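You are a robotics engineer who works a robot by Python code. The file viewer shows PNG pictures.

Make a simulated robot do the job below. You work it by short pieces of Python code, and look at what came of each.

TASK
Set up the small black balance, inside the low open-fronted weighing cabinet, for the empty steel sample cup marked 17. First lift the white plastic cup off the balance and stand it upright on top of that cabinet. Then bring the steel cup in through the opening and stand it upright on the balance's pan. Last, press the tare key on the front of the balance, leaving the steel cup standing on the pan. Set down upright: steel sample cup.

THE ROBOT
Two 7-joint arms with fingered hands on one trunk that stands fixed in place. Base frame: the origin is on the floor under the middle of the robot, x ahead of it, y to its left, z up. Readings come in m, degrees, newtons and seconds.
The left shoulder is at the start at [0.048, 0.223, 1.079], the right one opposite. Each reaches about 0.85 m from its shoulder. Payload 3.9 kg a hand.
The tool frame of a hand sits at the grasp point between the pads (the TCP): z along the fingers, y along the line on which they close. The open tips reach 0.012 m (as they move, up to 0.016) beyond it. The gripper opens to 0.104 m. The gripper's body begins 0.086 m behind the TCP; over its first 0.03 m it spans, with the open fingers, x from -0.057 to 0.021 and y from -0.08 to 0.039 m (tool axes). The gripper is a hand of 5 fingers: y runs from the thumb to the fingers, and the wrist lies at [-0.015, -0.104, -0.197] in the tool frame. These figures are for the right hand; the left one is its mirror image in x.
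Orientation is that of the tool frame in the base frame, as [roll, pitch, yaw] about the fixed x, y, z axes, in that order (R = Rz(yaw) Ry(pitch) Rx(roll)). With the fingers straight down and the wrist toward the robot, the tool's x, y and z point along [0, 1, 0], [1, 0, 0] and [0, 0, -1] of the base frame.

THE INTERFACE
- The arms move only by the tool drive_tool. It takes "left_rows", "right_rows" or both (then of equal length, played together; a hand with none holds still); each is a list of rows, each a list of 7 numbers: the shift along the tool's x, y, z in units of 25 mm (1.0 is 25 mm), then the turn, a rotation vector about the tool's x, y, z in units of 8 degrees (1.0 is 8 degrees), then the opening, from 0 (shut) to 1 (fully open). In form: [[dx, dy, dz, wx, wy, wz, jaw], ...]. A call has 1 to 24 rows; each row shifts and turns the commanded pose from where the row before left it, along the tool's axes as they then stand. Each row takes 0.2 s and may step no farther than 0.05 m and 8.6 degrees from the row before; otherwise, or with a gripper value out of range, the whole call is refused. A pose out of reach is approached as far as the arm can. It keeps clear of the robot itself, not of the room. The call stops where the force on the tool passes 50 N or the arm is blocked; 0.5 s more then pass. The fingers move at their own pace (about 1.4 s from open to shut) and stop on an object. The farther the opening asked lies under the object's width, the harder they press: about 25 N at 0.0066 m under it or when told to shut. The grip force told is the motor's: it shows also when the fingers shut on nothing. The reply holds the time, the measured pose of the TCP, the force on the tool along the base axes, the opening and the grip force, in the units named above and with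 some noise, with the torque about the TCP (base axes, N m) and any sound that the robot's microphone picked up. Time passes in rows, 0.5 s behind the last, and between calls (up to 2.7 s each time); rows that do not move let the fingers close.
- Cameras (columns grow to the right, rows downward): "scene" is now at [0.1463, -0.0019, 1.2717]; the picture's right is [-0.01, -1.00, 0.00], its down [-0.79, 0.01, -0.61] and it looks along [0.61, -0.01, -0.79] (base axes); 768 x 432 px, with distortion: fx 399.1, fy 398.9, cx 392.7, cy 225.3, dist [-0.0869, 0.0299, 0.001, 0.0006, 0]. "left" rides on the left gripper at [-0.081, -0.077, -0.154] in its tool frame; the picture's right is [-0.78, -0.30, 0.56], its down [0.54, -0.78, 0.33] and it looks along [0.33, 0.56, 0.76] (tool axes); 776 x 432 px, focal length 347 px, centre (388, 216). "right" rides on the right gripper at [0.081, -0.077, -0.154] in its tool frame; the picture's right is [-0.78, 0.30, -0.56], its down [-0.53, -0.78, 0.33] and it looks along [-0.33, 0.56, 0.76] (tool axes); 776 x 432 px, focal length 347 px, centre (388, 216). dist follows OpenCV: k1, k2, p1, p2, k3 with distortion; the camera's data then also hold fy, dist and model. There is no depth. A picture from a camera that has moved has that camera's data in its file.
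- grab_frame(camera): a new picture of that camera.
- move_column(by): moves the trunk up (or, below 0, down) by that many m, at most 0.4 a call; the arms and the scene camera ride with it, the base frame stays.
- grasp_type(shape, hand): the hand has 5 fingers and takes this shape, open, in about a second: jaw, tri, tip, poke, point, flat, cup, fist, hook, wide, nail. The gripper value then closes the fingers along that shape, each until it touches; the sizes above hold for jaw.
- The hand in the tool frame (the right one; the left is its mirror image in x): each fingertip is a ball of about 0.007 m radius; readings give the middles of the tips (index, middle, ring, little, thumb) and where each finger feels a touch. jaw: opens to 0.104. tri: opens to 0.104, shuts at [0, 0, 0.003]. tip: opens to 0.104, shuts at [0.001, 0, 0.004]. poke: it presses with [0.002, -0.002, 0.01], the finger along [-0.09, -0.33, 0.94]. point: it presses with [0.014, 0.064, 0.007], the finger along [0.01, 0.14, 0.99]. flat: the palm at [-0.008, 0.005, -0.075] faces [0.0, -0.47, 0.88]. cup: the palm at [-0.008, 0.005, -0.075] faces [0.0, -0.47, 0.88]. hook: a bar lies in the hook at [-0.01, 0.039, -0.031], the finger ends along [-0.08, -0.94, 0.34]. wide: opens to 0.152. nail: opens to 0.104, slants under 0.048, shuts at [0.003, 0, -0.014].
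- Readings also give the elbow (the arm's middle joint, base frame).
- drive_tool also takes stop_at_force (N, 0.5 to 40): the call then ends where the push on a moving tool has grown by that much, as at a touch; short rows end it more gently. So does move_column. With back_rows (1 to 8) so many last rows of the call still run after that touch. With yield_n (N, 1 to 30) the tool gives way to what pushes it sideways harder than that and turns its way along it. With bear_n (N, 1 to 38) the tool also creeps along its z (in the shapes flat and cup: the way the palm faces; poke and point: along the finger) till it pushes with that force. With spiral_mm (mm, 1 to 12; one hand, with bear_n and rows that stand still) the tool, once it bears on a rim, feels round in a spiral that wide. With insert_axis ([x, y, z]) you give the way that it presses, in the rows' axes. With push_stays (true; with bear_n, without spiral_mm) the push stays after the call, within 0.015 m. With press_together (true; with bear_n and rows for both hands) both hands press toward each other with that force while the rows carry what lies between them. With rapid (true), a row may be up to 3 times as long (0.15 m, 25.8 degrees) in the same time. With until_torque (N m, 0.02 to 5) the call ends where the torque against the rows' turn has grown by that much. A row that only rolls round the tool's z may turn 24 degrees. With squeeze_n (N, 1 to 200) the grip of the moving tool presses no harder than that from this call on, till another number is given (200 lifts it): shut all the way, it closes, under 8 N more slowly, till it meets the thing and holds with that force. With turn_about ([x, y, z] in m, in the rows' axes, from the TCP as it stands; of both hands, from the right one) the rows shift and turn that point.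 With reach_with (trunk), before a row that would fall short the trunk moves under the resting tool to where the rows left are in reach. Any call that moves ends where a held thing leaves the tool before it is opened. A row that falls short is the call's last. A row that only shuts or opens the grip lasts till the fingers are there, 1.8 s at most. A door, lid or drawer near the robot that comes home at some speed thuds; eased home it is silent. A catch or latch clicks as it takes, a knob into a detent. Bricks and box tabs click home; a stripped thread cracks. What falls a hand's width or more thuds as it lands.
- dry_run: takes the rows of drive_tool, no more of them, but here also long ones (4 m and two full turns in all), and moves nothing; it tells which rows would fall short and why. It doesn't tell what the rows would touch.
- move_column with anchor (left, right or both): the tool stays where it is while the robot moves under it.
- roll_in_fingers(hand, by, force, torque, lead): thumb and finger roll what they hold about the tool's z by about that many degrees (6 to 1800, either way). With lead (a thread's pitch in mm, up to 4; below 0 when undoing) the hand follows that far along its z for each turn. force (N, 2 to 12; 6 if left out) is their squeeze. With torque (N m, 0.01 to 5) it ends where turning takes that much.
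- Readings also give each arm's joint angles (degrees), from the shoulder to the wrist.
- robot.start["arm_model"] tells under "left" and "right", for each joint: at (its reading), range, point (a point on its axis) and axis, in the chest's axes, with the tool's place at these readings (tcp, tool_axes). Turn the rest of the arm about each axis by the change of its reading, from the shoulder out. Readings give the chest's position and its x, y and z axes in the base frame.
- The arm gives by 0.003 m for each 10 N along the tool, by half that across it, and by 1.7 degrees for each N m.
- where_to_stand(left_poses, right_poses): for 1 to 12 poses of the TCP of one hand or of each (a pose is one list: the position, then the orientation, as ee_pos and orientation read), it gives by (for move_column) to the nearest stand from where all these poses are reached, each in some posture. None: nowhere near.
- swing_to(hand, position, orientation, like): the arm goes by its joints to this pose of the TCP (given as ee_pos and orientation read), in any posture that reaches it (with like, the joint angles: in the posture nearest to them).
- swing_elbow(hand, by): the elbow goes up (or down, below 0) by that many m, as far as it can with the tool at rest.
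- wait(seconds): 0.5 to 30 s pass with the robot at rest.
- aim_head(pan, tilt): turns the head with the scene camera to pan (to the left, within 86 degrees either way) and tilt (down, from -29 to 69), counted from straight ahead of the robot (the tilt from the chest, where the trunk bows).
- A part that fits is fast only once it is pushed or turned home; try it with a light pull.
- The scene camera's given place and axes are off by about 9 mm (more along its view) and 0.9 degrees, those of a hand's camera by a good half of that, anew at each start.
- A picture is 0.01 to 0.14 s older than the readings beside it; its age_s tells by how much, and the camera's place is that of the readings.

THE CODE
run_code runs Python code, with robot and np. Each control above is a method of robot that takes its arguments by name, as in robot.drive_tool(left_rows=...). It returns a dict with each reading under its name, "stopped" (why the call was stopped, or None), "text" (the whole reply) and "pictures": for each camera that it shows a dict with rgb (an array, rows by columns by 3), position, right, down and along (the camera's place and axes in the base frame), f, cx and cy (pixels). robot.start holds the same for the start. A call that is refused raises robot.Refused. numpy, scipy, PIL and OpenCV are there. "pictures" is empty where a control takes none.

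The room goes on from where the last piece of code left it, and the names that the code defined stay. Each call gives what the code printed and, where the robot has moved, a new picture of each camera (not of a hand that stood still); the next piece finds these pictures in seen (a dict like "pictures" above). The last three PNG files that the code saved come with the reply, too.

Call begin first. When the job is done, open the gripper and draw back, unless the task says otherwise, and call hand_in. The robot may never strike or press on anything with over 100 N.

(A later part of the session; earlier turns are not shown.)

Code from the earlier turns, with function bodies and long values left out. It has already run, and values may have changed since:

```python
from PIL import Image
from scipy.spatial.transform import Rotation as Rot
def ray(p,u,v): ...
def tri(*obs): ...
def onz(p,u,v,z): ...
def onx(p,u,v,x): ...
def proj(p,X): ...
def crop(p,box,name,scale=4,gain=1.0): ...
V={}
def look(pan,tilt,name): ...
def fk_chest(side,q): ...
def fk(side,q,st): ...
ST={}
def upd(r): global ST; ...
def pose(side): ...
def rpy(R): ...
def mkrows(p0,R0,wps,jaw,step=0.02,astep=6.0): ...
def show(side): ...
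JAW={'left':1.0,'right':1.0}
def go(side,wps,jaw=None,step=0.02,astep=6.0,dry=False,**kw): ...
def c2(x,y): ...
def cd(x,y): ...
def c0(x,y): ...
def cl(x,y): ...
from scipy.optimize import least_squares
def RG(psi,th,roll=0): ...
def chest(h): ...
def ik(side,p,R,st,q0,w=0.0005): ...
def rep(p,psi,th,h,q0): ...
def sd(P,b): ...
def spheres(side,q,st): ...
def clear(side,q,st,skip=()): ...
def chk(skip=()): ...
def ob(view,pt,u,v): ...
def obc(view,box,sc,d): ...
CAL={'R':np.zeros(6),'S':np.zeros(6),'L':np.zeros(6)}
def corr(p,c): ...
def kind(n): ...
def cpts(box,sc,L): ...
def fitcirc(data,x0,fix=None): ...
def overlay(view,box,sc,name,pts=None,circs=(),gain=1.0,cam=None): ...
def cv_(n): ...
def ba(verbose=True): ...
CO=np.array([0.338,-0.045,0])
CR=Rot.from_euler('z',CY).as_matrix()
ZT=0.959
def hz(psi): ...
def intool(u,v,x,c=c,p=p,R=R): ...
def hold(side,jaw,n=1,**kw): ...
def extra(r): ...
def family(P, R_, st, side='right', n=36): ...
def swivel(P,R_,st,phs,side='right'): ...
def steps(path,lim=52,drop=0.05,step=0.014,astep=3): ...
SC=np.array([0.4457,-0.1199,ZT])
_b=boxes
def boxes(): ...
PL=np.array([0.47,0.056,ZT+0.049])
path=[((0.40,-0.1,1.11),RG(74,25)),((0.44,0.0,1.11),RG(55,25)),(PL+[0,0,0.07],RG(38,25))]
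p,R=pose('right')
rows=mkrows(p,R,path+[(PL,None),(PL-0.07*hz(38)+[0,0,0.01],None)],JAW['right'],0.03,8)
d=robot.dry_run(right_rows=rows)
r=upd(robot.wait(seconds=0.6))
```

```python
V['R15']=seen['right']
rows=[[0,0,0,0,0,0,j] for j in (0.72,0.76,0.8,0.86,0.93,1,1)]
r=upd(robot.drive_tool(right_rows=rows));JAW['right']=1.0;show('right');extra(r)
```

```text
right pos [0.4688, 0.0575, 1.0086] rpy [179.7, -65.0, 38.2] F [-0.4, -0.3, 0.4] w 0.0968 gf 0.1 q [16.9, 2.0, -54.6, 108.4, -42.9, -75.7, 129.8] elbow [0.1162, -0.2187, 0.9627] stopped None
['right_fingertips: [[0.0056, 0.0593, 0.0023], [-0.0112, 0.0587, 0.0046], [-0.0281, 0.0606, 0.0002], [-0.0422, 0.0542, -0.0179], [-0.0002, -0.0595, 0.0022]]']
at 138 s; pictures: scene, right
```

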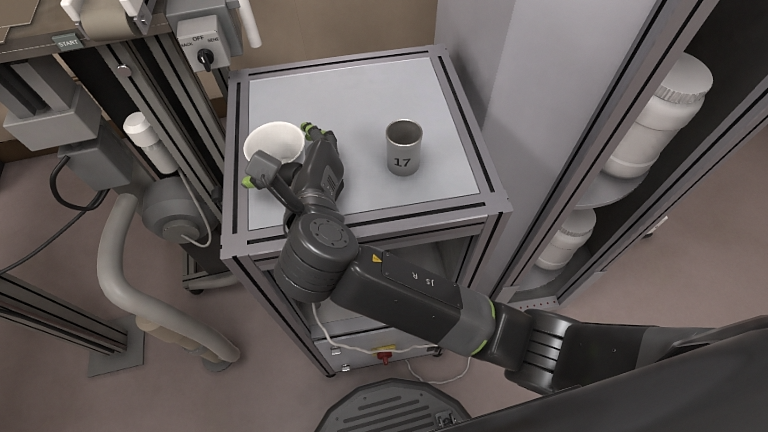

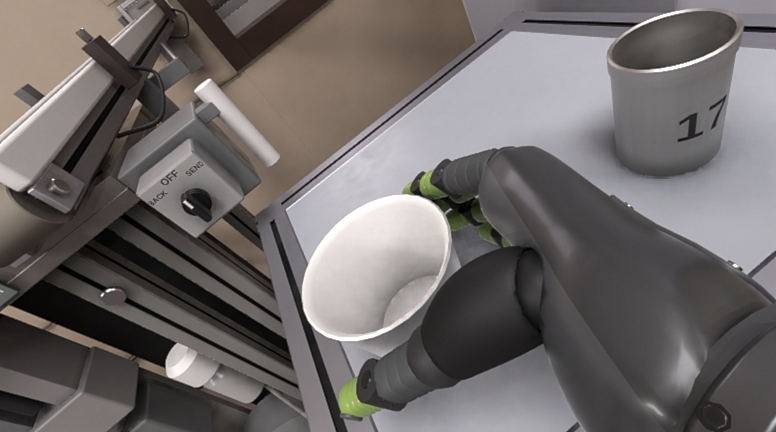

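```python
p,R=pose('right')
r=go('right',[(p-0.065*hz(38)+[0,0,0.012],RG(38,25))],step=0.008,stop_at_force=3);chk()
V['R16']=robot.grab_frame(camera='right')['pictures']['right']
r=go('right',[(p-0.075*hz(38)+[0,0,0.09],RG(42,25))],step=0.012);chk()
overlay('R15',(590,0,776,190),6,'a.png',None,[(0.4457,-0.1199,1.031,0.027),(0.4457,-0.1199,ZT,0.024)])
```

```text
right pos [0.4174, 0.0174, 1.02] rpy [179.7, -64.9, 38.2] F [0.3, -0.5, 0.2] w 0.0968 gf 0.1 q [10.3, 8.5, -55.7, 122.2, -44.5, -79.7, 127.0] elbow [0.0808, -0.2533, 0.9536] stopped None
   clear [(0.018, 'steel', 'knuck'), (0.022, 'top', 'cup'), (0.074, 'left', 'thumb')]
right pos [0.4104, 0.0114, 1.0985] rpy [179.9, -64.9, 42.3] F [-0.4, -0.1, 0.4] w 0.0968 gf 0.1 q [16.4, 6.0, -52.0, 133.3, -34.9, -88.8, 113.5] elbow [0.113, -0.2439, 0.9634] stopped None
   clear [(0.039, 'steel', 'knuck'), (0.102, 'top', 'cup'), (0.138, 'left', 'cup')]
at 146 s; pictures: scene, right, a.png
```

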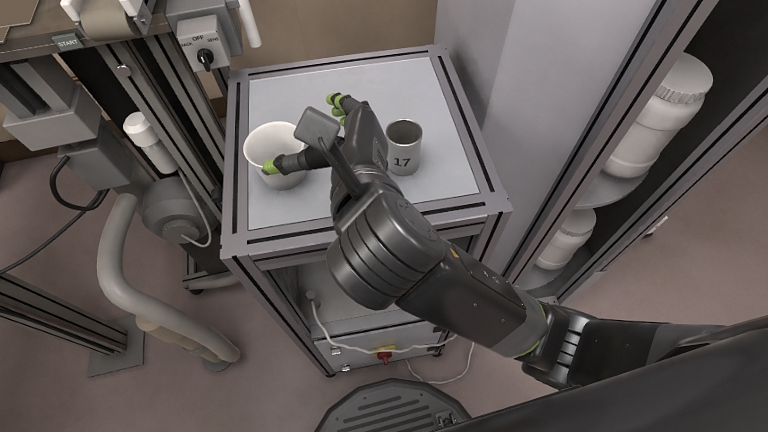

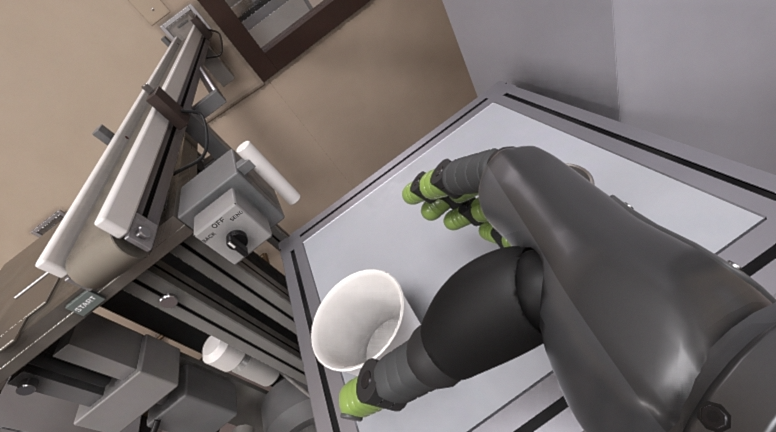

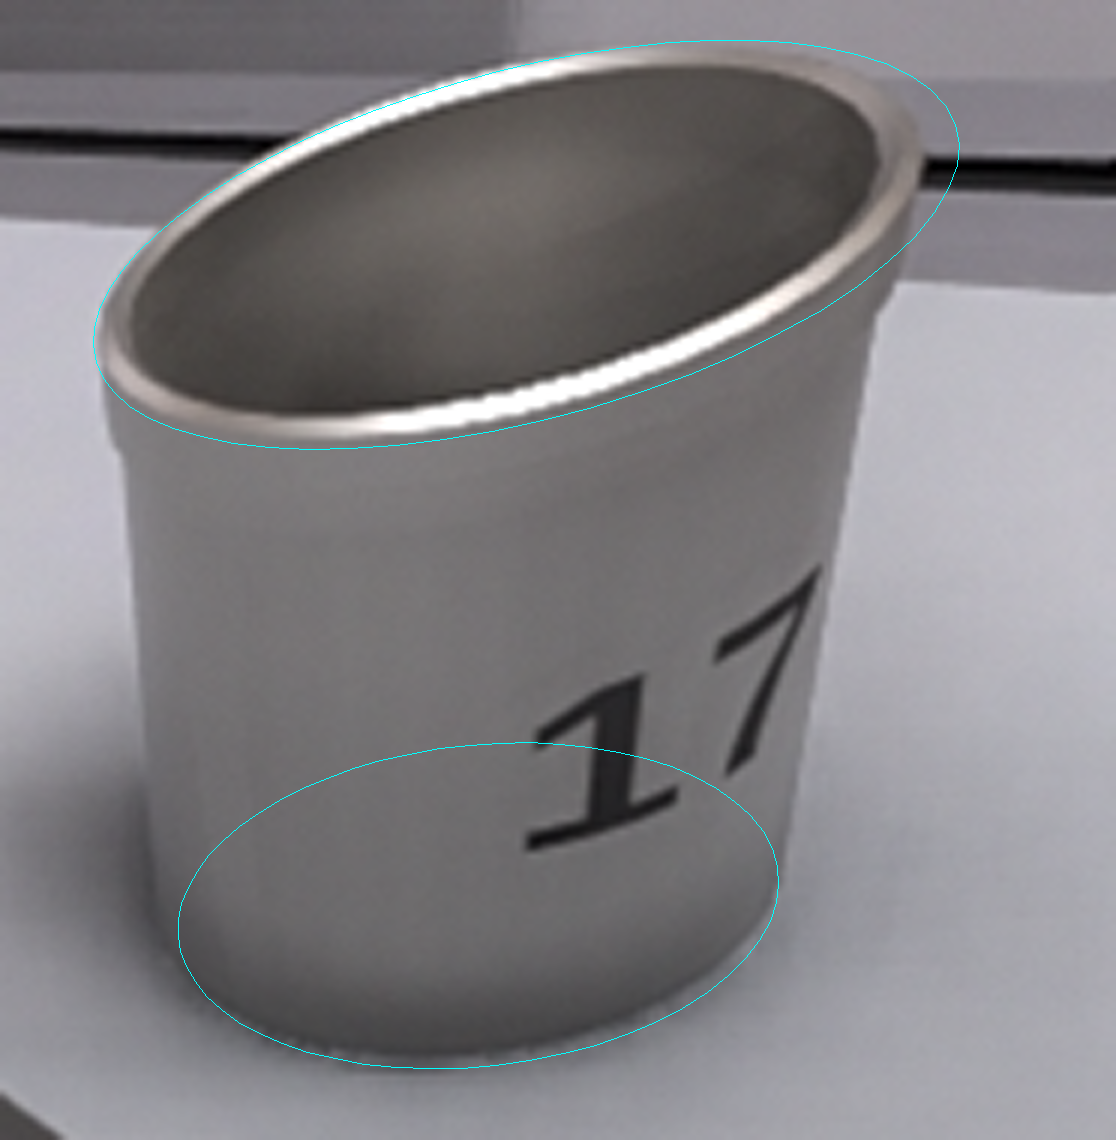

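```python
SC=np.array([0.4463,-0.120,ZT]);PS2=65
G2=SC+[0,0,0.050]-0.003*hz(PS2);pre2=G2-0.07*hz(PS2)
path=[((0.41,-0.09,1.115),RG(68,25)),((pre2[0],pre2[1],1.105),RG(70,25)),(pre2+[0,0,0.01],RG(PS2,25))]
p,R=pose('right');rows=mkrows(p,R,path+[(G2,None),(G2+[0,0,0.05],None),((0.34,-0.2,1.07),RG(85,25)),((0.215,-0.27,1.06),RG(90,25))],1.0,0.04,8);print(len(rows));d=robot.dry_run(right_rows=rows);print(d['text'])
if 'every row' in d['text']:
    r=steps(path,lim=55);extra(r)
```

```text
22
every row is in reach
right fingertips at the last pose, as now bent (base frame): [[0.274, -0.266, 1.064], [0.274, -0.271, 1.048], [0.275, -0.282, 1.034], [0.269, -0.304, 1.029], [0.155, -0.268, 1.058]]
right pos [0.4093, -0.0915, 1.115] rpy [179.2, -65.4, 68.6] F [-0.3, 0.1, -0.7] w 0.0968 gf 0.1 q [15.2, 45.5, -27.8, 140.7, 19.8, -55.9, 107.9] elbow [0.0912, -0.4494, 1.0531] stopped None
   clear [(0.045, 'steel', 'little'), (0.117, 'top', 'cup'), (0.132, 'right', 'knuck')]
right pos [0.4156, -0.1869, 1.105] rpy [-179.5, -65.0, 69.4] F [-0.4, 0.1, 0.4] w 0.0968 gf 0.2 q [0.6, 69.2, -13.6, 134.2, 35.6, -29.6, 107.3] elbow [0.0324, -0.5279, 1.1549] stopped None
   clear [(0.046, 'steel', 'cup'), (0.101, 'tall', 'flange'), (0.107, 'right', 'little')]
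  elbow [-2.7, 59.5, -5.2, 134.3, 44.7, -37.0, 92.3] [0.0232, -0.5016, 1.1045]
right pos [0.4156, -0.1834, 1.019] rpy [-179.9, -65.0, 65.2] F [0.6, 0.5, 0.1] w 0.0968 gf 0.1 q [-11.6, 46.9, -8.4, 128.6, 30.3, -31.1, 88.4] elbow [-0.0156, -0.4626, 1.0503] stopped None
   clear [(-0.0, 'steel', 'cup'), (0.021, 'right', 'little'), (0.021, 'top', 'little')]
['right_fingertips: [[0.0056, 0.0593, 0.0023], [-0.0112, 0.0587, 0.0046], [-0.0281, 0.0606, 0.0002], [-0.0422, 0.0542, -0.0179], [-0.0002, -0.0595, 0.0022]]']
at 156 s; pictures: scene, right
```

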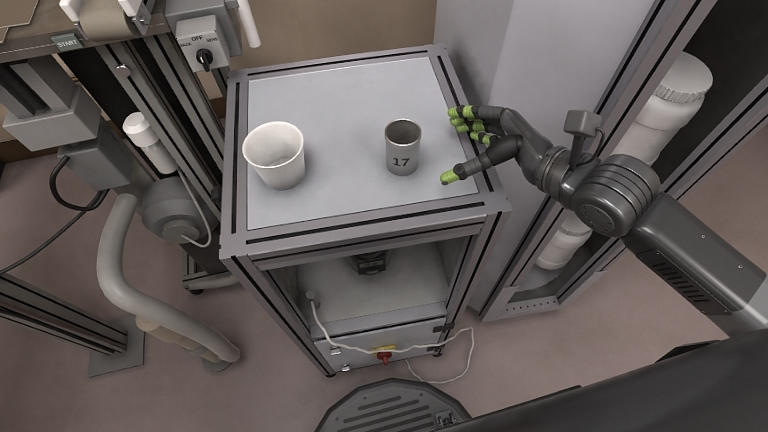

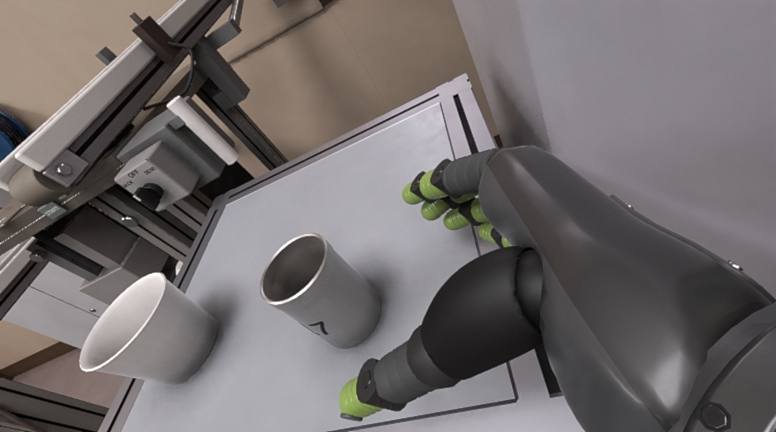

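```python
V['R17']=seen['right']
r=upd(robot.wait(seconds=1.0));F0=np.array(ST['right_mean force']);print(F0)
r=go('right',[(G2,RG(PS2,25))],step=0.007,stop_at_force=3,squeeze_n=12);chk(('steel',))
V['R18']=robot.grab_frame(camera='right')['pictures']['right']
overlay('R18',(280,150,540,432),4,'a.png',None,[(SC[0],SC[1],1.031,0.026),(SC[0],SC[1],ZT,0.025)])
```

```text
[ 0.19 -0.07 -0.05]
right pos [0.4445, -0.1239, 1.0097] rpy [179.9, -65.0, 64.8] F [0.0, -0.4, 0.6] w 0.0968 gf 0.1 q [-1.5, 33.6, -17.2, 125.2, 21.2, -39.6, 86.7] elbow [0.0223, -0.3997, 0.9961] stopped None
   clear [(0.012, 'top', 'cup'), (0.024, 'right', 'knuck'), (0.153, 'tall', 'fore')]
at 163 s; pictures: scene, right, a.png
```

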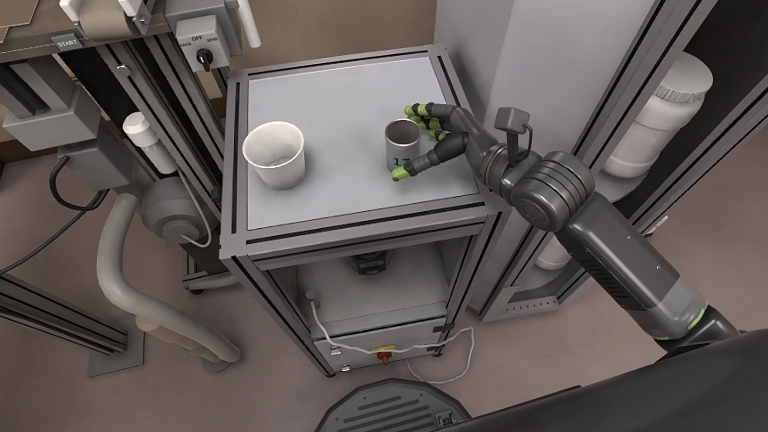

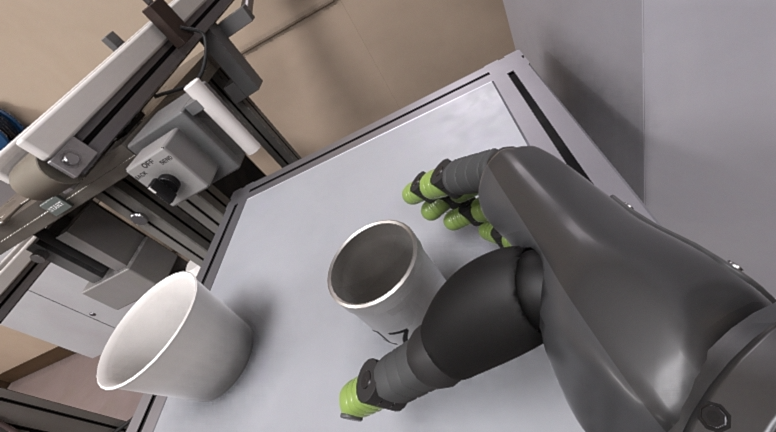

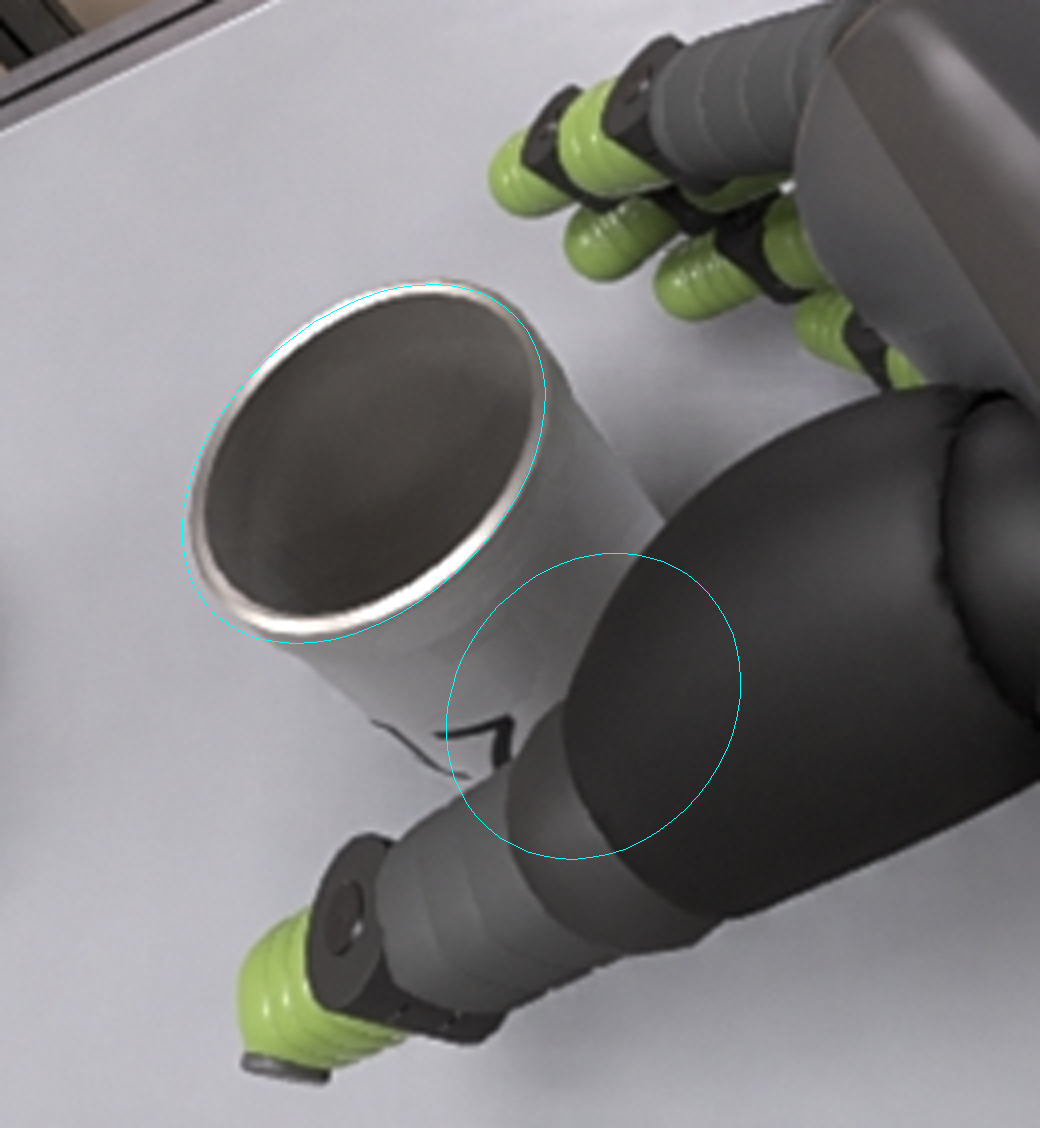

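```python
r=go('right',[(G2+0.0015*hz(PS2),RG(PS2,25))],step=0.003)
r=hold('right',0.60,1,squeeze_n=12)
rows=[[0,0,0,0,0,0,j] for j in (0.55,0.51,0.47,0.42,0.36,0.36,0.36)]
r=upd(robot.drive_tool(right_rows=rows,squeeze_n=12));JAW['right']=0.36;show('right');extra(r);print(ST.get('right_mean force'))
```

```text
right pos [0.4455, -0.1219, 1.008] rpy [-179.8, -65.0, 64.6] F [0.4, 1.0, 1.5] w 0.0968 gf 0.1 q [-1.3, 33.0, -17.5, 124.9, 20.8, -39.7, 86.6] elbow [0.0244, -0.3974, 0.997] stopped None
right pos [0.4458, -0.1221, 1.0077] rpy [-179.8, -65.0, 64.6] F [0.2, 0.2, -0.2] w 0.0644 gf 0.1 q [-1.2, 33.0, -17.5, 124.8, 20.8, -39.6, 86.6] elbow [0.0244, -0.3974, 0.997] stopped None
right pos [0.4467, -0.1217, 1.0084] rpy [179.9, -65.0, 64.8] F [0.3, 0.1, -0.2] w 0.0464 gf 12.1 q [-1.2, 33.0, -17.6, 124.7, 20.7, -39.5, 86.5] elbow [0.0244, -0.3974, 0.997] stopped None
['right_fingertips: [[0.0058, 0.0306, 0.0026], [-0.0106, 0.0323, 0.0036], [-0.0269, 0.0302, -0.0001], [-0.0434, 0.0281, -0.0128], [0.0005, -0.0279, 0.0021]]', 'right_touch: [[0.0052, 0.0271, 0.0024], [-0.0114, 0.0274, 0.0042], [-0.0272, 0.0248, 0.0016], -, [0.0002, -0.0231, 0.0003]]']
[0.17, 0.03, 0.09]
at 170 s; pictures: scene, right
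```

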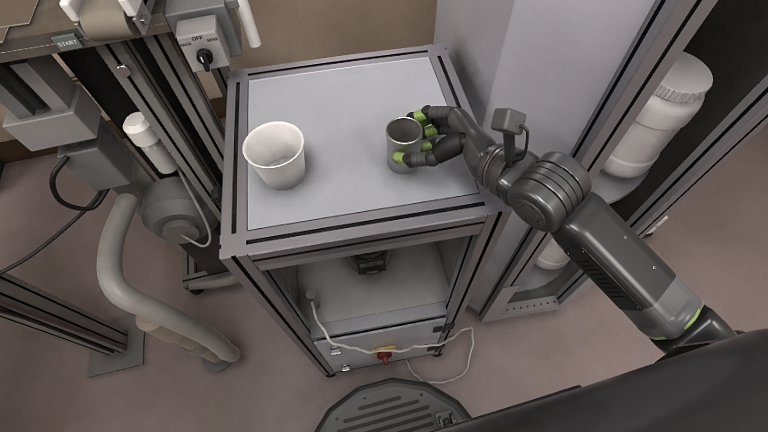

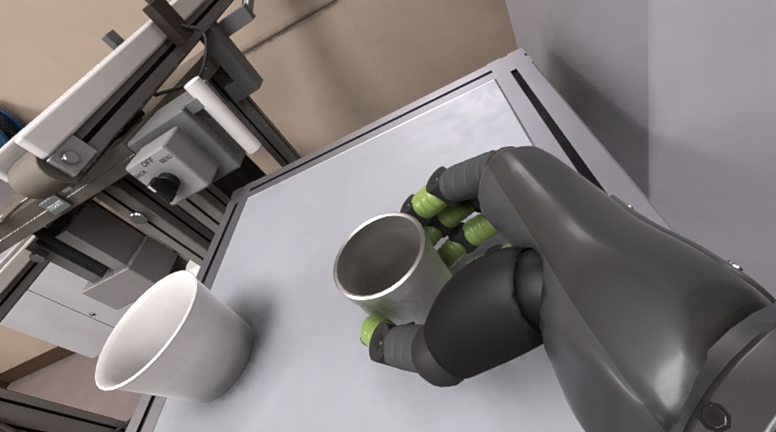

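```python
V['R19']=seen['right'];GS=np.array(ST['right_ee_pos']);RS=pose('right')[1]
r=go('right',[(GS+[0,0,0.04],RG(PS2,25))],step=0.006);extra(r)
r=upd(robot.wait(seconds=1.0));print(ST['right_mean force'])
V['R20']=robot.grab_frame(camera='right')['pictures']['right']
a=np.hstack([V[n]['rgb'][190:400,310:520] for n in('R19','R20')]);Image.fromarray(a).resize((1470,735),Image.BICUBIC).save('a.png')
```

```text
right pos [0.4453, -0.123, 1.0482] rpy [-179.9, -64.8, 65.2] F [-0.4, -0.6, -2.0] w 0.0446 gf 12.4 q [2.7, 34.6, -16.2, 129.3, 23.9, -46.8, 88.0] elbow [0.0437, -0.4063, 1.0021] stopped None
['right_fingertips: [[0.0058, 0.0306, 0.0026], [-0.0121, 0.0297, 0.0042], [-0.0269, 0.0302, -0.0001], [-0.0434, 0.0281, -0.0128], [-0.0004, -0.0291, 0.0036]]', 'right_touch: [[0.0047, 0.0261, 0.0018], [-0.0104, 0.0265, 0.0053], [-0.0269, 0.0243, 0.0011], -, [-0.0009, -0.0223, 0.0028]]']
[-0.11, 0.06, -1.67]
at 173 s; pictures: scene, right, a.png
```

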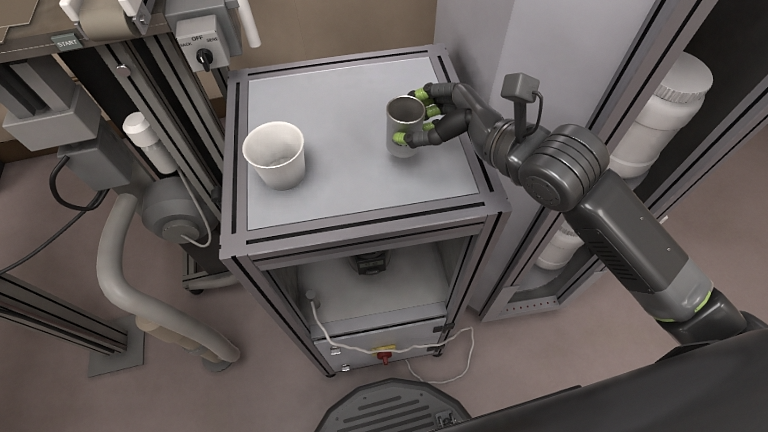

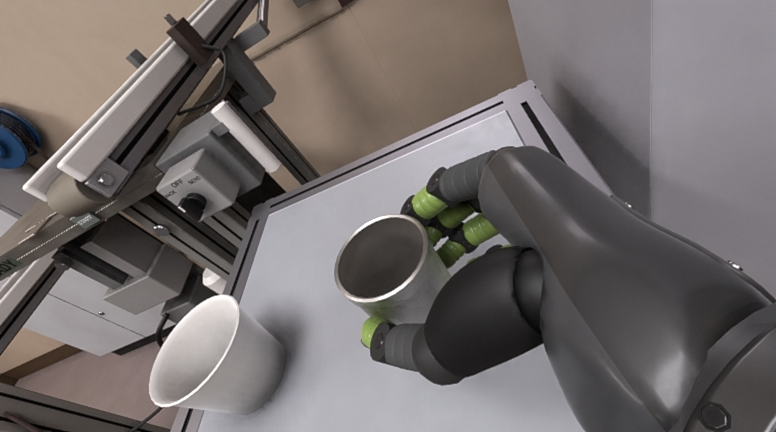

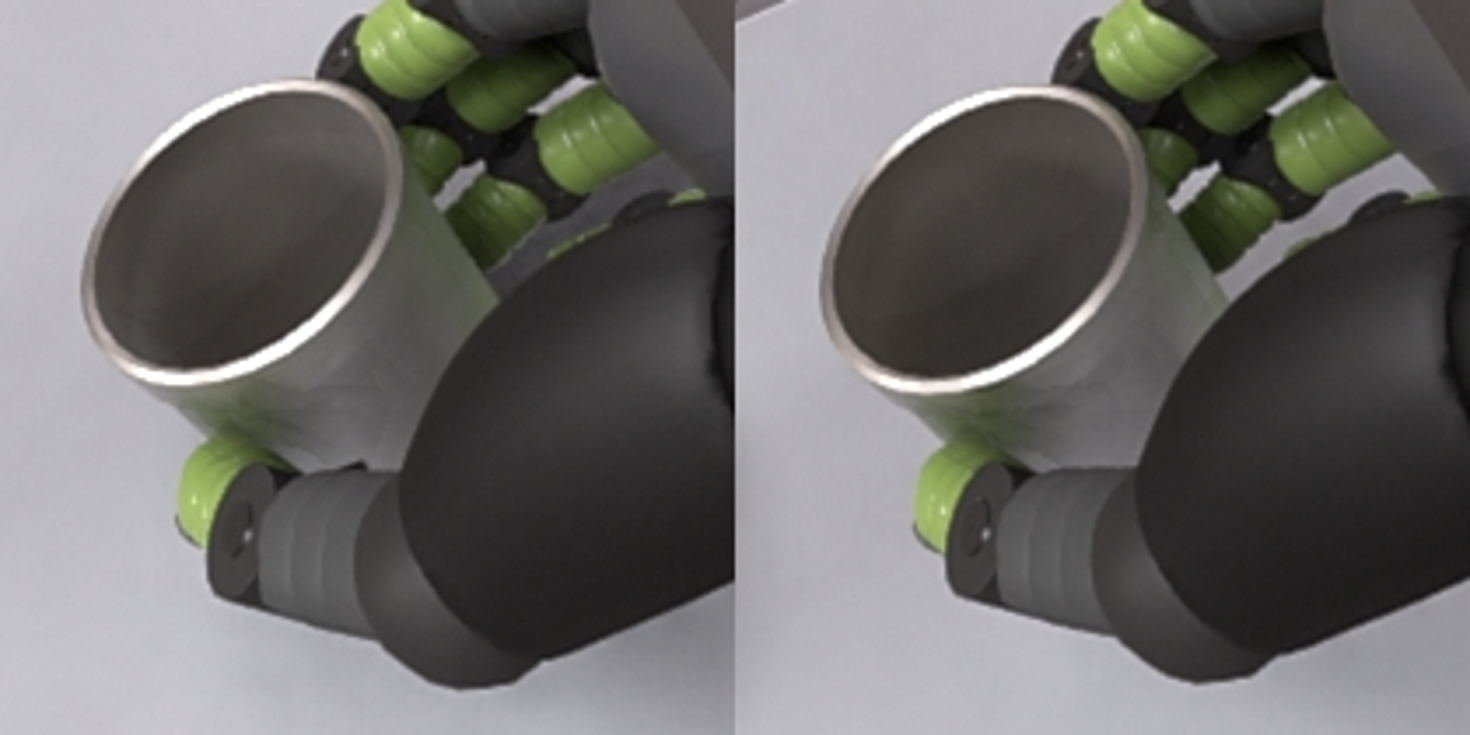

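```python
boxes=_b
path=[((0.39,-0.165,1.055),RG(75,25)),((0.33,-0.21,1.06),RG(84,25)),((0.27,-0.24,1.06),RG(88,25)),((0.215,-0.26,1.055),RG(90,25)),((0.212,-0.235,0.92),RG(85,25)),((0.22,-0.18,0.80),RG(70,25))]
p,R=pose('right');rows=mkrows(p,R,path,JAW['right'],0.04,8);print(len(rows));d=robot.dry_run(right_rows=rows);print(d['text'])
if 'every row' in d['text']:
    r=steps(path,lim=42,drop=0.04,step=0.012);extra(r)
```

```text
16
every row is in reach
right fingertips at the last pose, as now bent (base frame): [[0.251, -0.182, 0.804], [0.249, -0.189, 0.788], [0.244, -0.198, 0.776], [0.236, -0.214, 0.766], [0.194, -0.164, 0.799]]
right pos [0.391, -0.1629, 1.0539] rpy [-179.8, -65.1, 75.0] F [0.1, -0.3, -1.3] w 0.0436 gf 11.7 q [-8.8, 56.5, -9.7, 132.4, 44.6, -28.8, 83.1] elbow [-0.0001, -0.4932, 1.0892] stopped None
   clear [(0.057, 'top', 'little'), (0.059, 'right', 'little'), (0.122, 'tall', 'flange')]
  elbow [-10.6, 47.2, -3.2, 132.4, 51.7, -36.3, 70.6] [-0.011, -0.4629, 1.052]
right pos [0.33, -0.2092, 1.0605] rpy [-179.9, -65.1, 83.6] F [0.1, 0.1, -1.7] w 0.0435 gf 11.6 q [-40.3, 65.7, 18.6, 132.5, 97.8, -19.7, 34.0] elbow [-0.0628, -0.5243, 1.1626] stopped None
   clear [(0.063, 'right', 'cup'), (0.063, 'top', 'cup'), (0.091, 'tall', 'palm')]
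  elbow [-34.6, 57.5, 18.3, 132.6, 92.7, -29.0, 36.2] [-0.0704, -0.5041, 1.1212]
right pos [0.27, -0.2397, 1.0597] rpy [180.0, -65.0, 88.2] F [-0.2, 0.1, -2.0] w 0.0435 gf 12.1 q [-46.4, 45.7, 35.0, 133.1, 109.3, -44.5, 15.8] elbow [-0.137, -0.4668, 1.109] stopped None
   clear [(0.065, 'right', 'little'), (0.065, 'top', 'little'), (0.101, 'tall', 'knuck')]
  elbow [-39.8, 38.7, 34.9, 133.0, 103.9, -53.2, 19.1] [-0.1353, -0.4385, 1.0684]
right pos [0.2156, -0.2617, 1.0551] rpy [179.4, -64.7, 90.8] F [-0.5, 0.2, -1.7] w 0.0437 gf 12.2 q [-48.1, 31.1, 45.1, 133.1, 112.6, -62.5, 8.2] elbow [-0.1824, -0.4067, 1.0788] stopped None
   clear [(0.08, 'right', 'tips'), (0.08, 'top', 'tips'), (0.128, 'tall', 'knuck')]
right pos [0.2116, -0.2342, 0.921] rpy [-179.9, -65.3, 84.7] F [0.5, 0.2, -2.3] w 0.0437 gf 11.6 q [-45.2, 17.9, 27.1, 120.0, 102.8, -57.4, -11.5] elbow [-0.197, -0.3314, 1.0453] stopped None
   clear [(0.043, 'right', 'knuck'), (0.043, 'top', 'knuck'), (0.153, 'tall', 'knuck')]
right pos [0.2191, -0.1786, 0.7993] rpy [-179.6, -64.8, 69.6] F [0.9, -0.2, -2.2] w 0.0437 gf 12.0 q [-43.4, 9.1, 9.4, 104.5, 108.5, -35.2, -35.0] elbow [-0.1969, -0.2771, 1.0262] stopped None
   clear [(0.045, 'right', 'tips'), (0.078, 'top', 'knuck'), (0.196, 'tall', 'knuck')]
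['right_fingertips: [[0.0065, 0.0302, 0.0043], [-0.0108, 0.0305, 0.0038], [-0.0276, 0.0292, 0.001], [-0.0434, 0.0281, -0.0128], [0.0005, -0.0293, 0.0029]]', 'right_touch: [[0.0057, 0.0243, 0.0031], [-0.0097, 0.0257, 0.0044], [-0.026, 0.0234, 0.0024], -, [-0.0008, -0.0226, 0.0016]]']
at 189 s; pictures: scene, right
```

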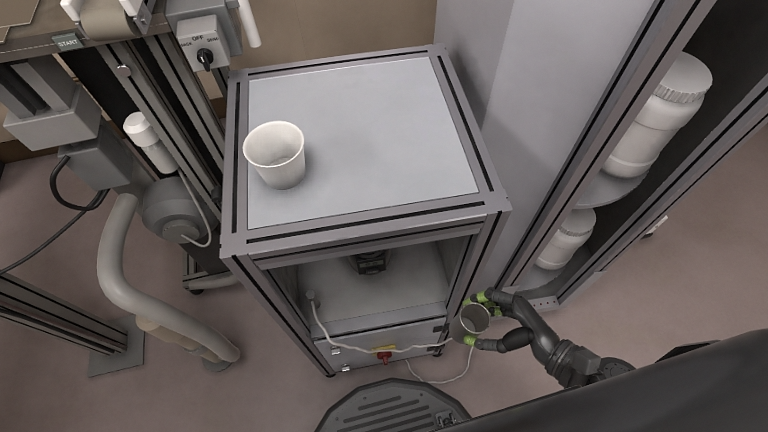

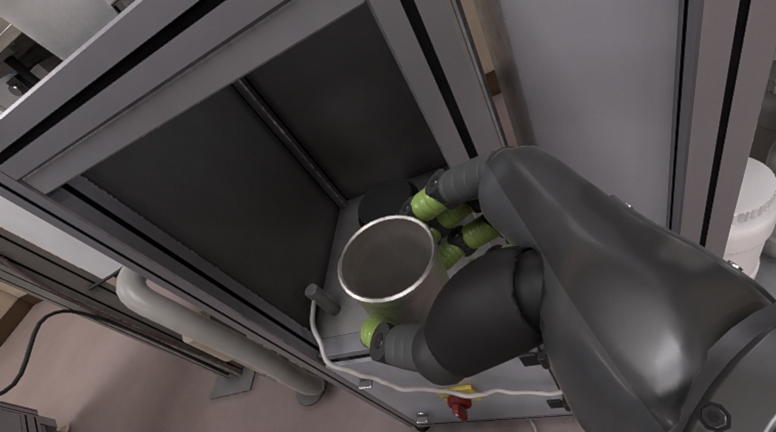

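```python
V['R21']=seen['right'];V['S21']=seen['scene']
crop(V['R19'],(325,195,475,345),'a.png',7,1.3)
crop(V['R21'],(325,195,475,345),'b.png',7,1.3)
crop(V['S21'],(430,275,550,365),'c.png',9,1.5)
```

```text
at 189 s; pictures: a.png, b.png, c.png
```

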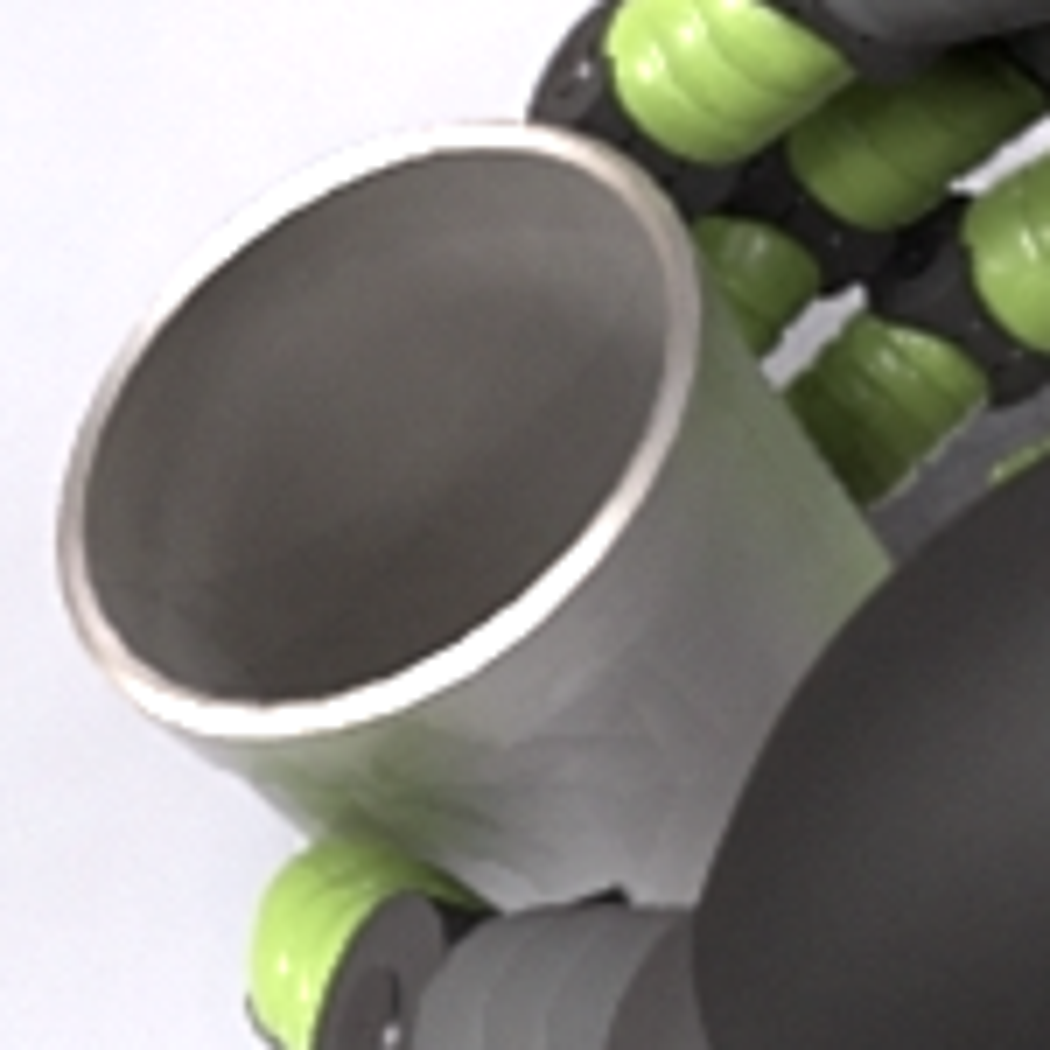

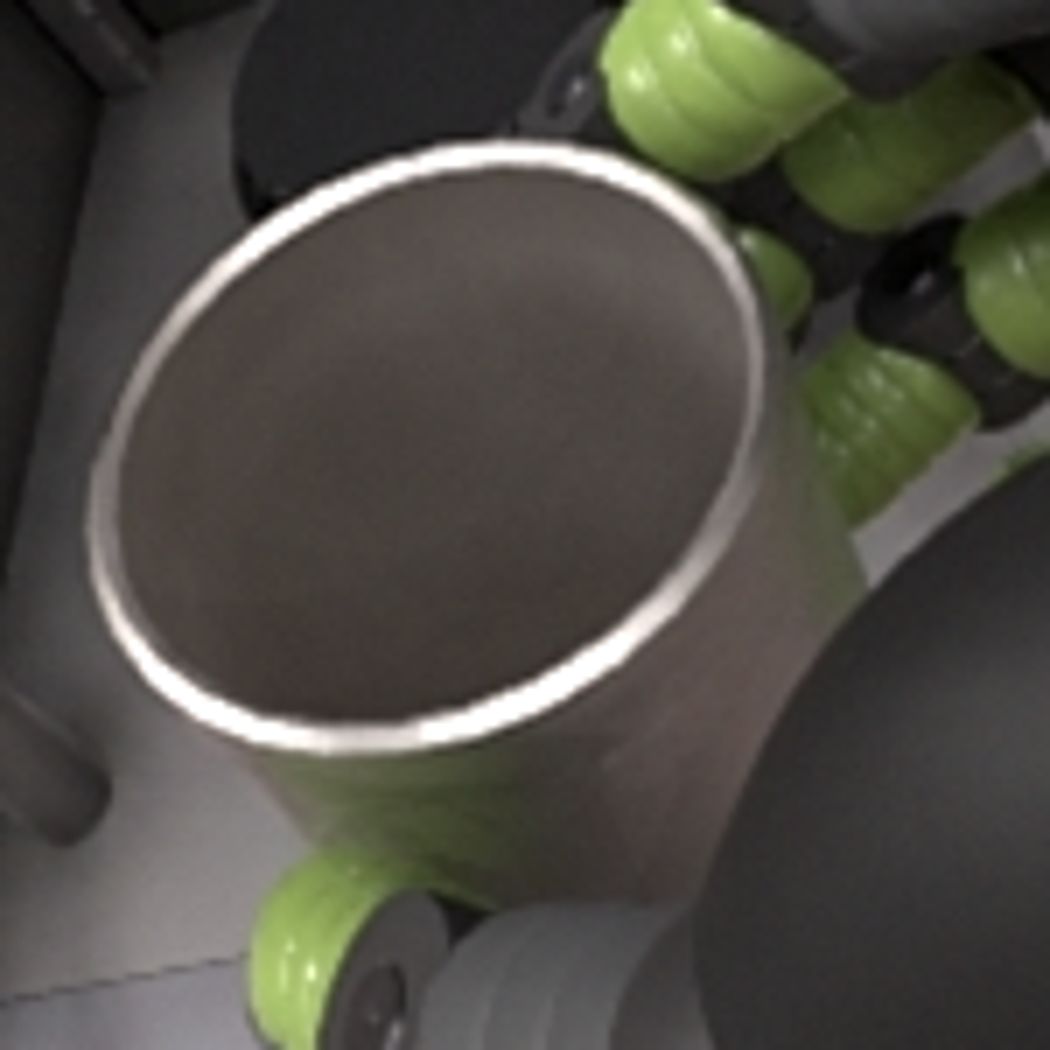

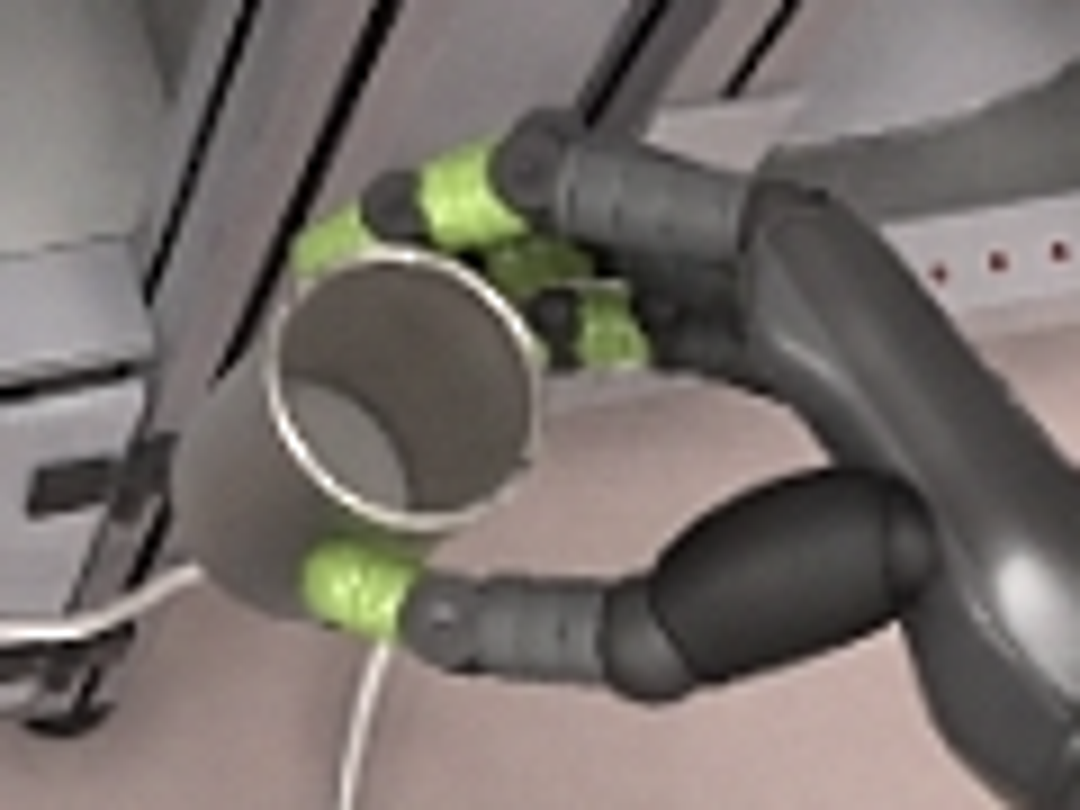

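```python
from scipy.ndimage import map_coordinates,gaussian_filter
def rimpts(pic,c0):
    g=gaussian_filter(pic['rgb'].astype(float).mean(2),0.5);out=[]
    for a in np.radians(np.arange(0,360,4)):
        t=np.arange(25,60,0.1);x=c0[0]+t*np.cos(a);y=c0[1]+t*np.sin(a);v=map_coordinates(g,[y,x],order=1);d=np.gradient(v,t)
        idx=np.where(d>9)[0]
        if len(idx)==0: continue
        i=idx[0];j=i+np.argmax(d[i:i+20]);out.append((x[j],y[j]))
    return np.array(out)
CAMT=None
def camtool():
    # calibrated camera in the tool frame
    c=corr(V['R19'],CAL['R']);return {'position':RS.T@(c['position']-GS),'right':RS.T@c['right'],'down':RS.T@c['down'],'along':RS.T@c['along'],'f':347.,'cx':388.,'cy':216.}
CT=camtool()
def fitrim(pic,c0,r=None,x0=None):
    uv=rimpts(pic,c0);D=np.array([ray(CT,u,v)[1] for u,v in uv]);o=CT['position']
    def nrm(x): return Rot.from_rotvec([0,x[3],x[4]]).apply([1,0,0])
    def f(x):
        n=nrm(x);P=o+D*(((x[:3]-o)@n)/(D@n))[:,None];return (np.linalg.norm(P-x[:3],axis=1)-r)*1000
    s=least_squares(f,x0 if x0 is not None else [0.021,0.002,-0.008,np.radians(28),0],loss='cauchy',f_scale=0.15,x_scale=[.01,.01,.01,1,1]);x=s.x;n=nrm(x)
    print('rim centre',x[:3],'pitch',np.degrees(np.arctan2(-n[2],n[0])).round(1),'side',np.degrees(np.arcsin(n[1])).round(1),'med res',np.median(np.abs(s.fun)).round(2),len(uv));return x[:3],n
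print('expected',RS.T@(np.r_[SC[:2],1.031]-GS))
for n,c0 in (('R18',(372,262)),('R19',(379,256)),('R20',(380,258)),('R21',(386,259))):
    fitrim(V[n],c0,0.0232)
```

```text
expected [ 0.0211 -0.0011 -0.0083]
rim centre [ 0.022  -0.0007 -0.0076] pitch 25.3 side 0.0 med res 0.1 90
rim centre [ 0.0222  0.0024 -0.0121] pitch 25.4 side 0.8 med res 0.11 89
rim centre [ 0.0209  0.002  -0.0123] pitch 27.9 side 0.2 med res 0.09 90
rim centre [ 0.0192  0.0018 -0.0154] pitch 33.3 side 1.0 med res 0.1 90
at 189 s; pictures: none, as the robot has not moved
```

```python
path=[((0.24,-0.12,0.765),RG(62,30)),((0.30,-0.082,0.73),RG(50,34))]
r=steps(path,lim=None,step=0.012)
r=upd(robot.move_column(by=-0.1,anchor='right'));show('right');chk();extra(r)
pic=robot.grab_frame(camera='right')['pictures']['right'];c_,n_=fitrim(pic,(388,260),0.0232)
path=[((0.37,-0.055,0.68),RG(42,36)),((0.53,-0.063,0.675),RG(32,36)),((0.53,-0.063,0.645),RG(32,36))]
go('right',path,dry=True)
```

```text
right pos [0.2405, -0.1202, 0.7652] rpy [-179.9, -60.1, 62.0] F [0.3, -0.7, -1.6] w 0.0433 gf 11.6 q [-40.8, 4.5, -2.6, 101.9, 107.6, -16.4, -42.4] elbow [-0.1869, -0.2458, 1.0117] stopped None
   clear [(0.048, 'right', 'knuck'), (0.1, 'top', 'knuck'), (0.224, 'bal', 'tips')]
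right pos [0.2998, -0.0827, 0.7302] rpy [179.7, -55.9, 50.3] F [0.1, 0.0, -2.1] w 0.0441 gf 12.1 q [-32.1, -6.8, -6.3, 93.0, 137.1, -1.9, -80.0] elbow [-0.1449, -0.1829, 0.9847] stopped None
   clear [(0.04, 'right', 'knuck'), (0.105, 'top', 'knuck'), (0.163, 'bal', 'tips')]
right pos [0.2989, -0.0823, 0.7292] rpy [179.7, -55.9, 50.3] F [0.5, 0.6, -1.8] w 0.0441 gf 12.0 q [-37.0, 2.8, -16.6, 117.1, 145.1, 17.2, -82.8] elbow [-0.1709, -0.2348, 0.9056] stopped None
   clear [(0.041, 'right', 'knuck'), (0.106, 'top', 'knuck'), (0.163, 'bal', 'tips')]
['right_fingertips: [[0.0065, 0.0297, 0.0031], [-0.012, 0.0309, 0.0037], [-0.0268, 0.0276, 0.001], [-0.0434, 0.0281, -0.0128], [0.0003, -0.0286, 0.0032]]', 'right_touch: [[0.0053, 0.0249, 0.0019], [-0.0114, 0.0265, 0.0048], [-0.0259, 0.023, 0.0021], -, [-0.0006, -0.0231, 0.0013]]']
rim centre [ 0.0181  0.0011 -0.0185] pitch 36.8 side 2.1 med res 0.14 90
every row is in reach
right fingertips at the last pose, as now bent (base frame): [[0.55, -0.086, 0.649], [0.543, -0.092, 0.633], [0.531, -0.095, 0.623], [0.515, -0.106, 0.618], [0.517, -0.038, 0.644]]
at 195 s; pictures: scene, right, left
```

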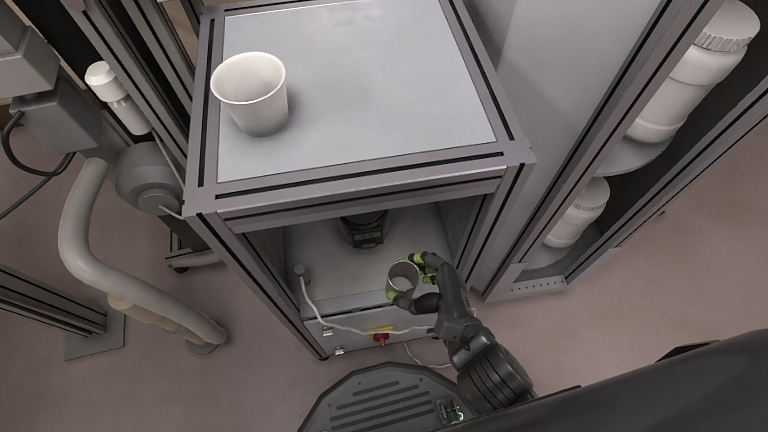

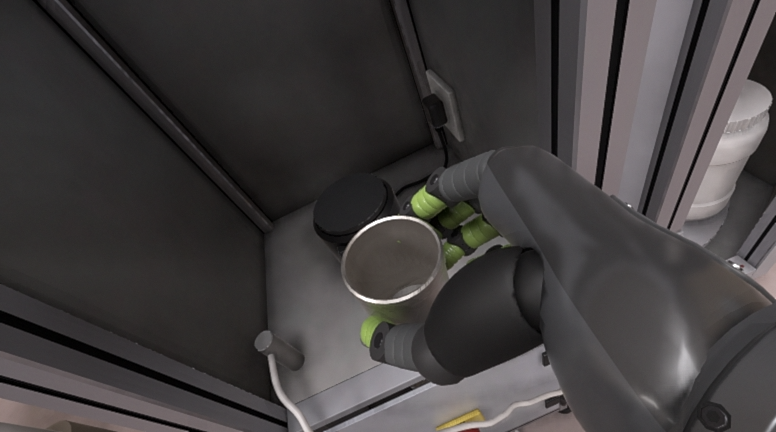

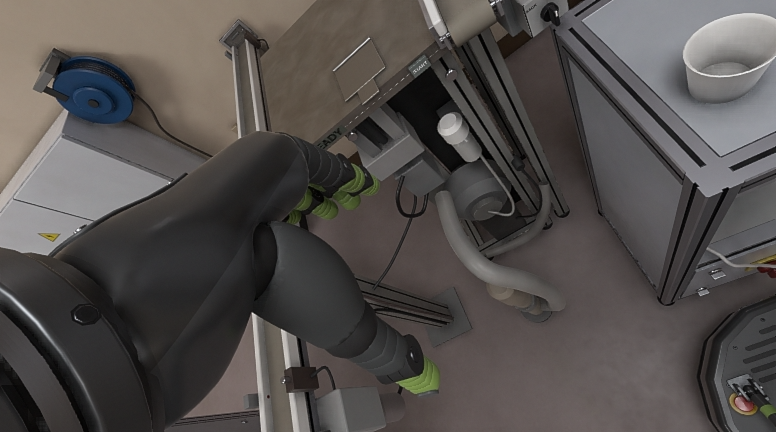

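```python
PAN=np.array([0.5365,-0.0628,0.602])
path=[((0.37,-0.055,0.675),RG(42,37)),((0.46,-0.06,0.672),RG(35,38)),(PAN+0.004*hz(32)+[0,0,0.070],RG(32,39))]
r=steps(path,lim=None,step=0.014);extra(r)
pic=robot.grab_frame(camera='right')['pictures']['right'];V['R22']=pic;c_,n_=fitrim(pic,(392,259),0.0232)
p,R=pose('right');print('axis',R@n_,'base',p+R@(c_-0.0746*n_))
```

```text
right pos [0.371, -0.0543, 0.6766] rpy [-179.9, -53.1, 42.1] F [0.0, 0.5, -2.1] w 0.0443 gf 12.1 q [-19.7, 1.4, -25.6, 98.9, 119.9, 30.7, -52.8] elbow [-0.0876, -0.2211, 0.8618] stopped None
   clear [(0.055, 'right', 'knuck'), (0.064, 'top', 'cam'), (0.08, 'bal', 'tips')]
right pos [0.4596, -0.0609, 0.6715] rpy [180.0, -51.8, 34.5] F [-0.8, -0.1, -2.4] w 0.0442 gf 12.0 q [2.4, 8.4, -40.8, 86.7, 128.1, 50.6, -39.3] elbow [0.036, -0.2578, 0.8453] stopped None
   clear [(0.031, 'top', 'cam'), (0.032, 'bal', 'cup'), (0.062, 'right', 'knuck')]
right pos [0.5373, -0.0597, 0.6717] rpy [179.9, -51.0, 32.1] F [-1.1, 0.1, -2.2] w 0.0428 gf 12.2 q [13.7, 2.9, -37.8, 72.8, 131.3, 48.5, -40.5] elbow [0.1028, -0.2257, 0.8561] stopped None
   clear [(0.029, 'top', 'cam'), (0.031, 'bal', 'cup'), (0.068, 'right', 'fore')]
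['right_fingertips: [[0.0063, 0.0291, 0.0036], [-0.0109, 0.0314, 0.003], [-0.0268, 0.0276, 0.001], [-0.0434, 0.0281, -0.0128], [0.0001, -0.0274, 0.0026]]', 'right_touch: [[0.0057, 0.0246, 0.0033], [-0.0102, 0.0258, 0.0054], [-0.0246, 0.023, 0.0035], -, [-0.0015, -0.0236, 0.0018]]']
rim centre [ 0.0172  0.0022 -0.0171] pitch 38.6 side 1.7 med res 0.15 78
axis [ 0.0222 -0.0208  0.9995] base [ 0.5347 -0.0613  0.6212]
at 201 s; pictures: scene, right
```

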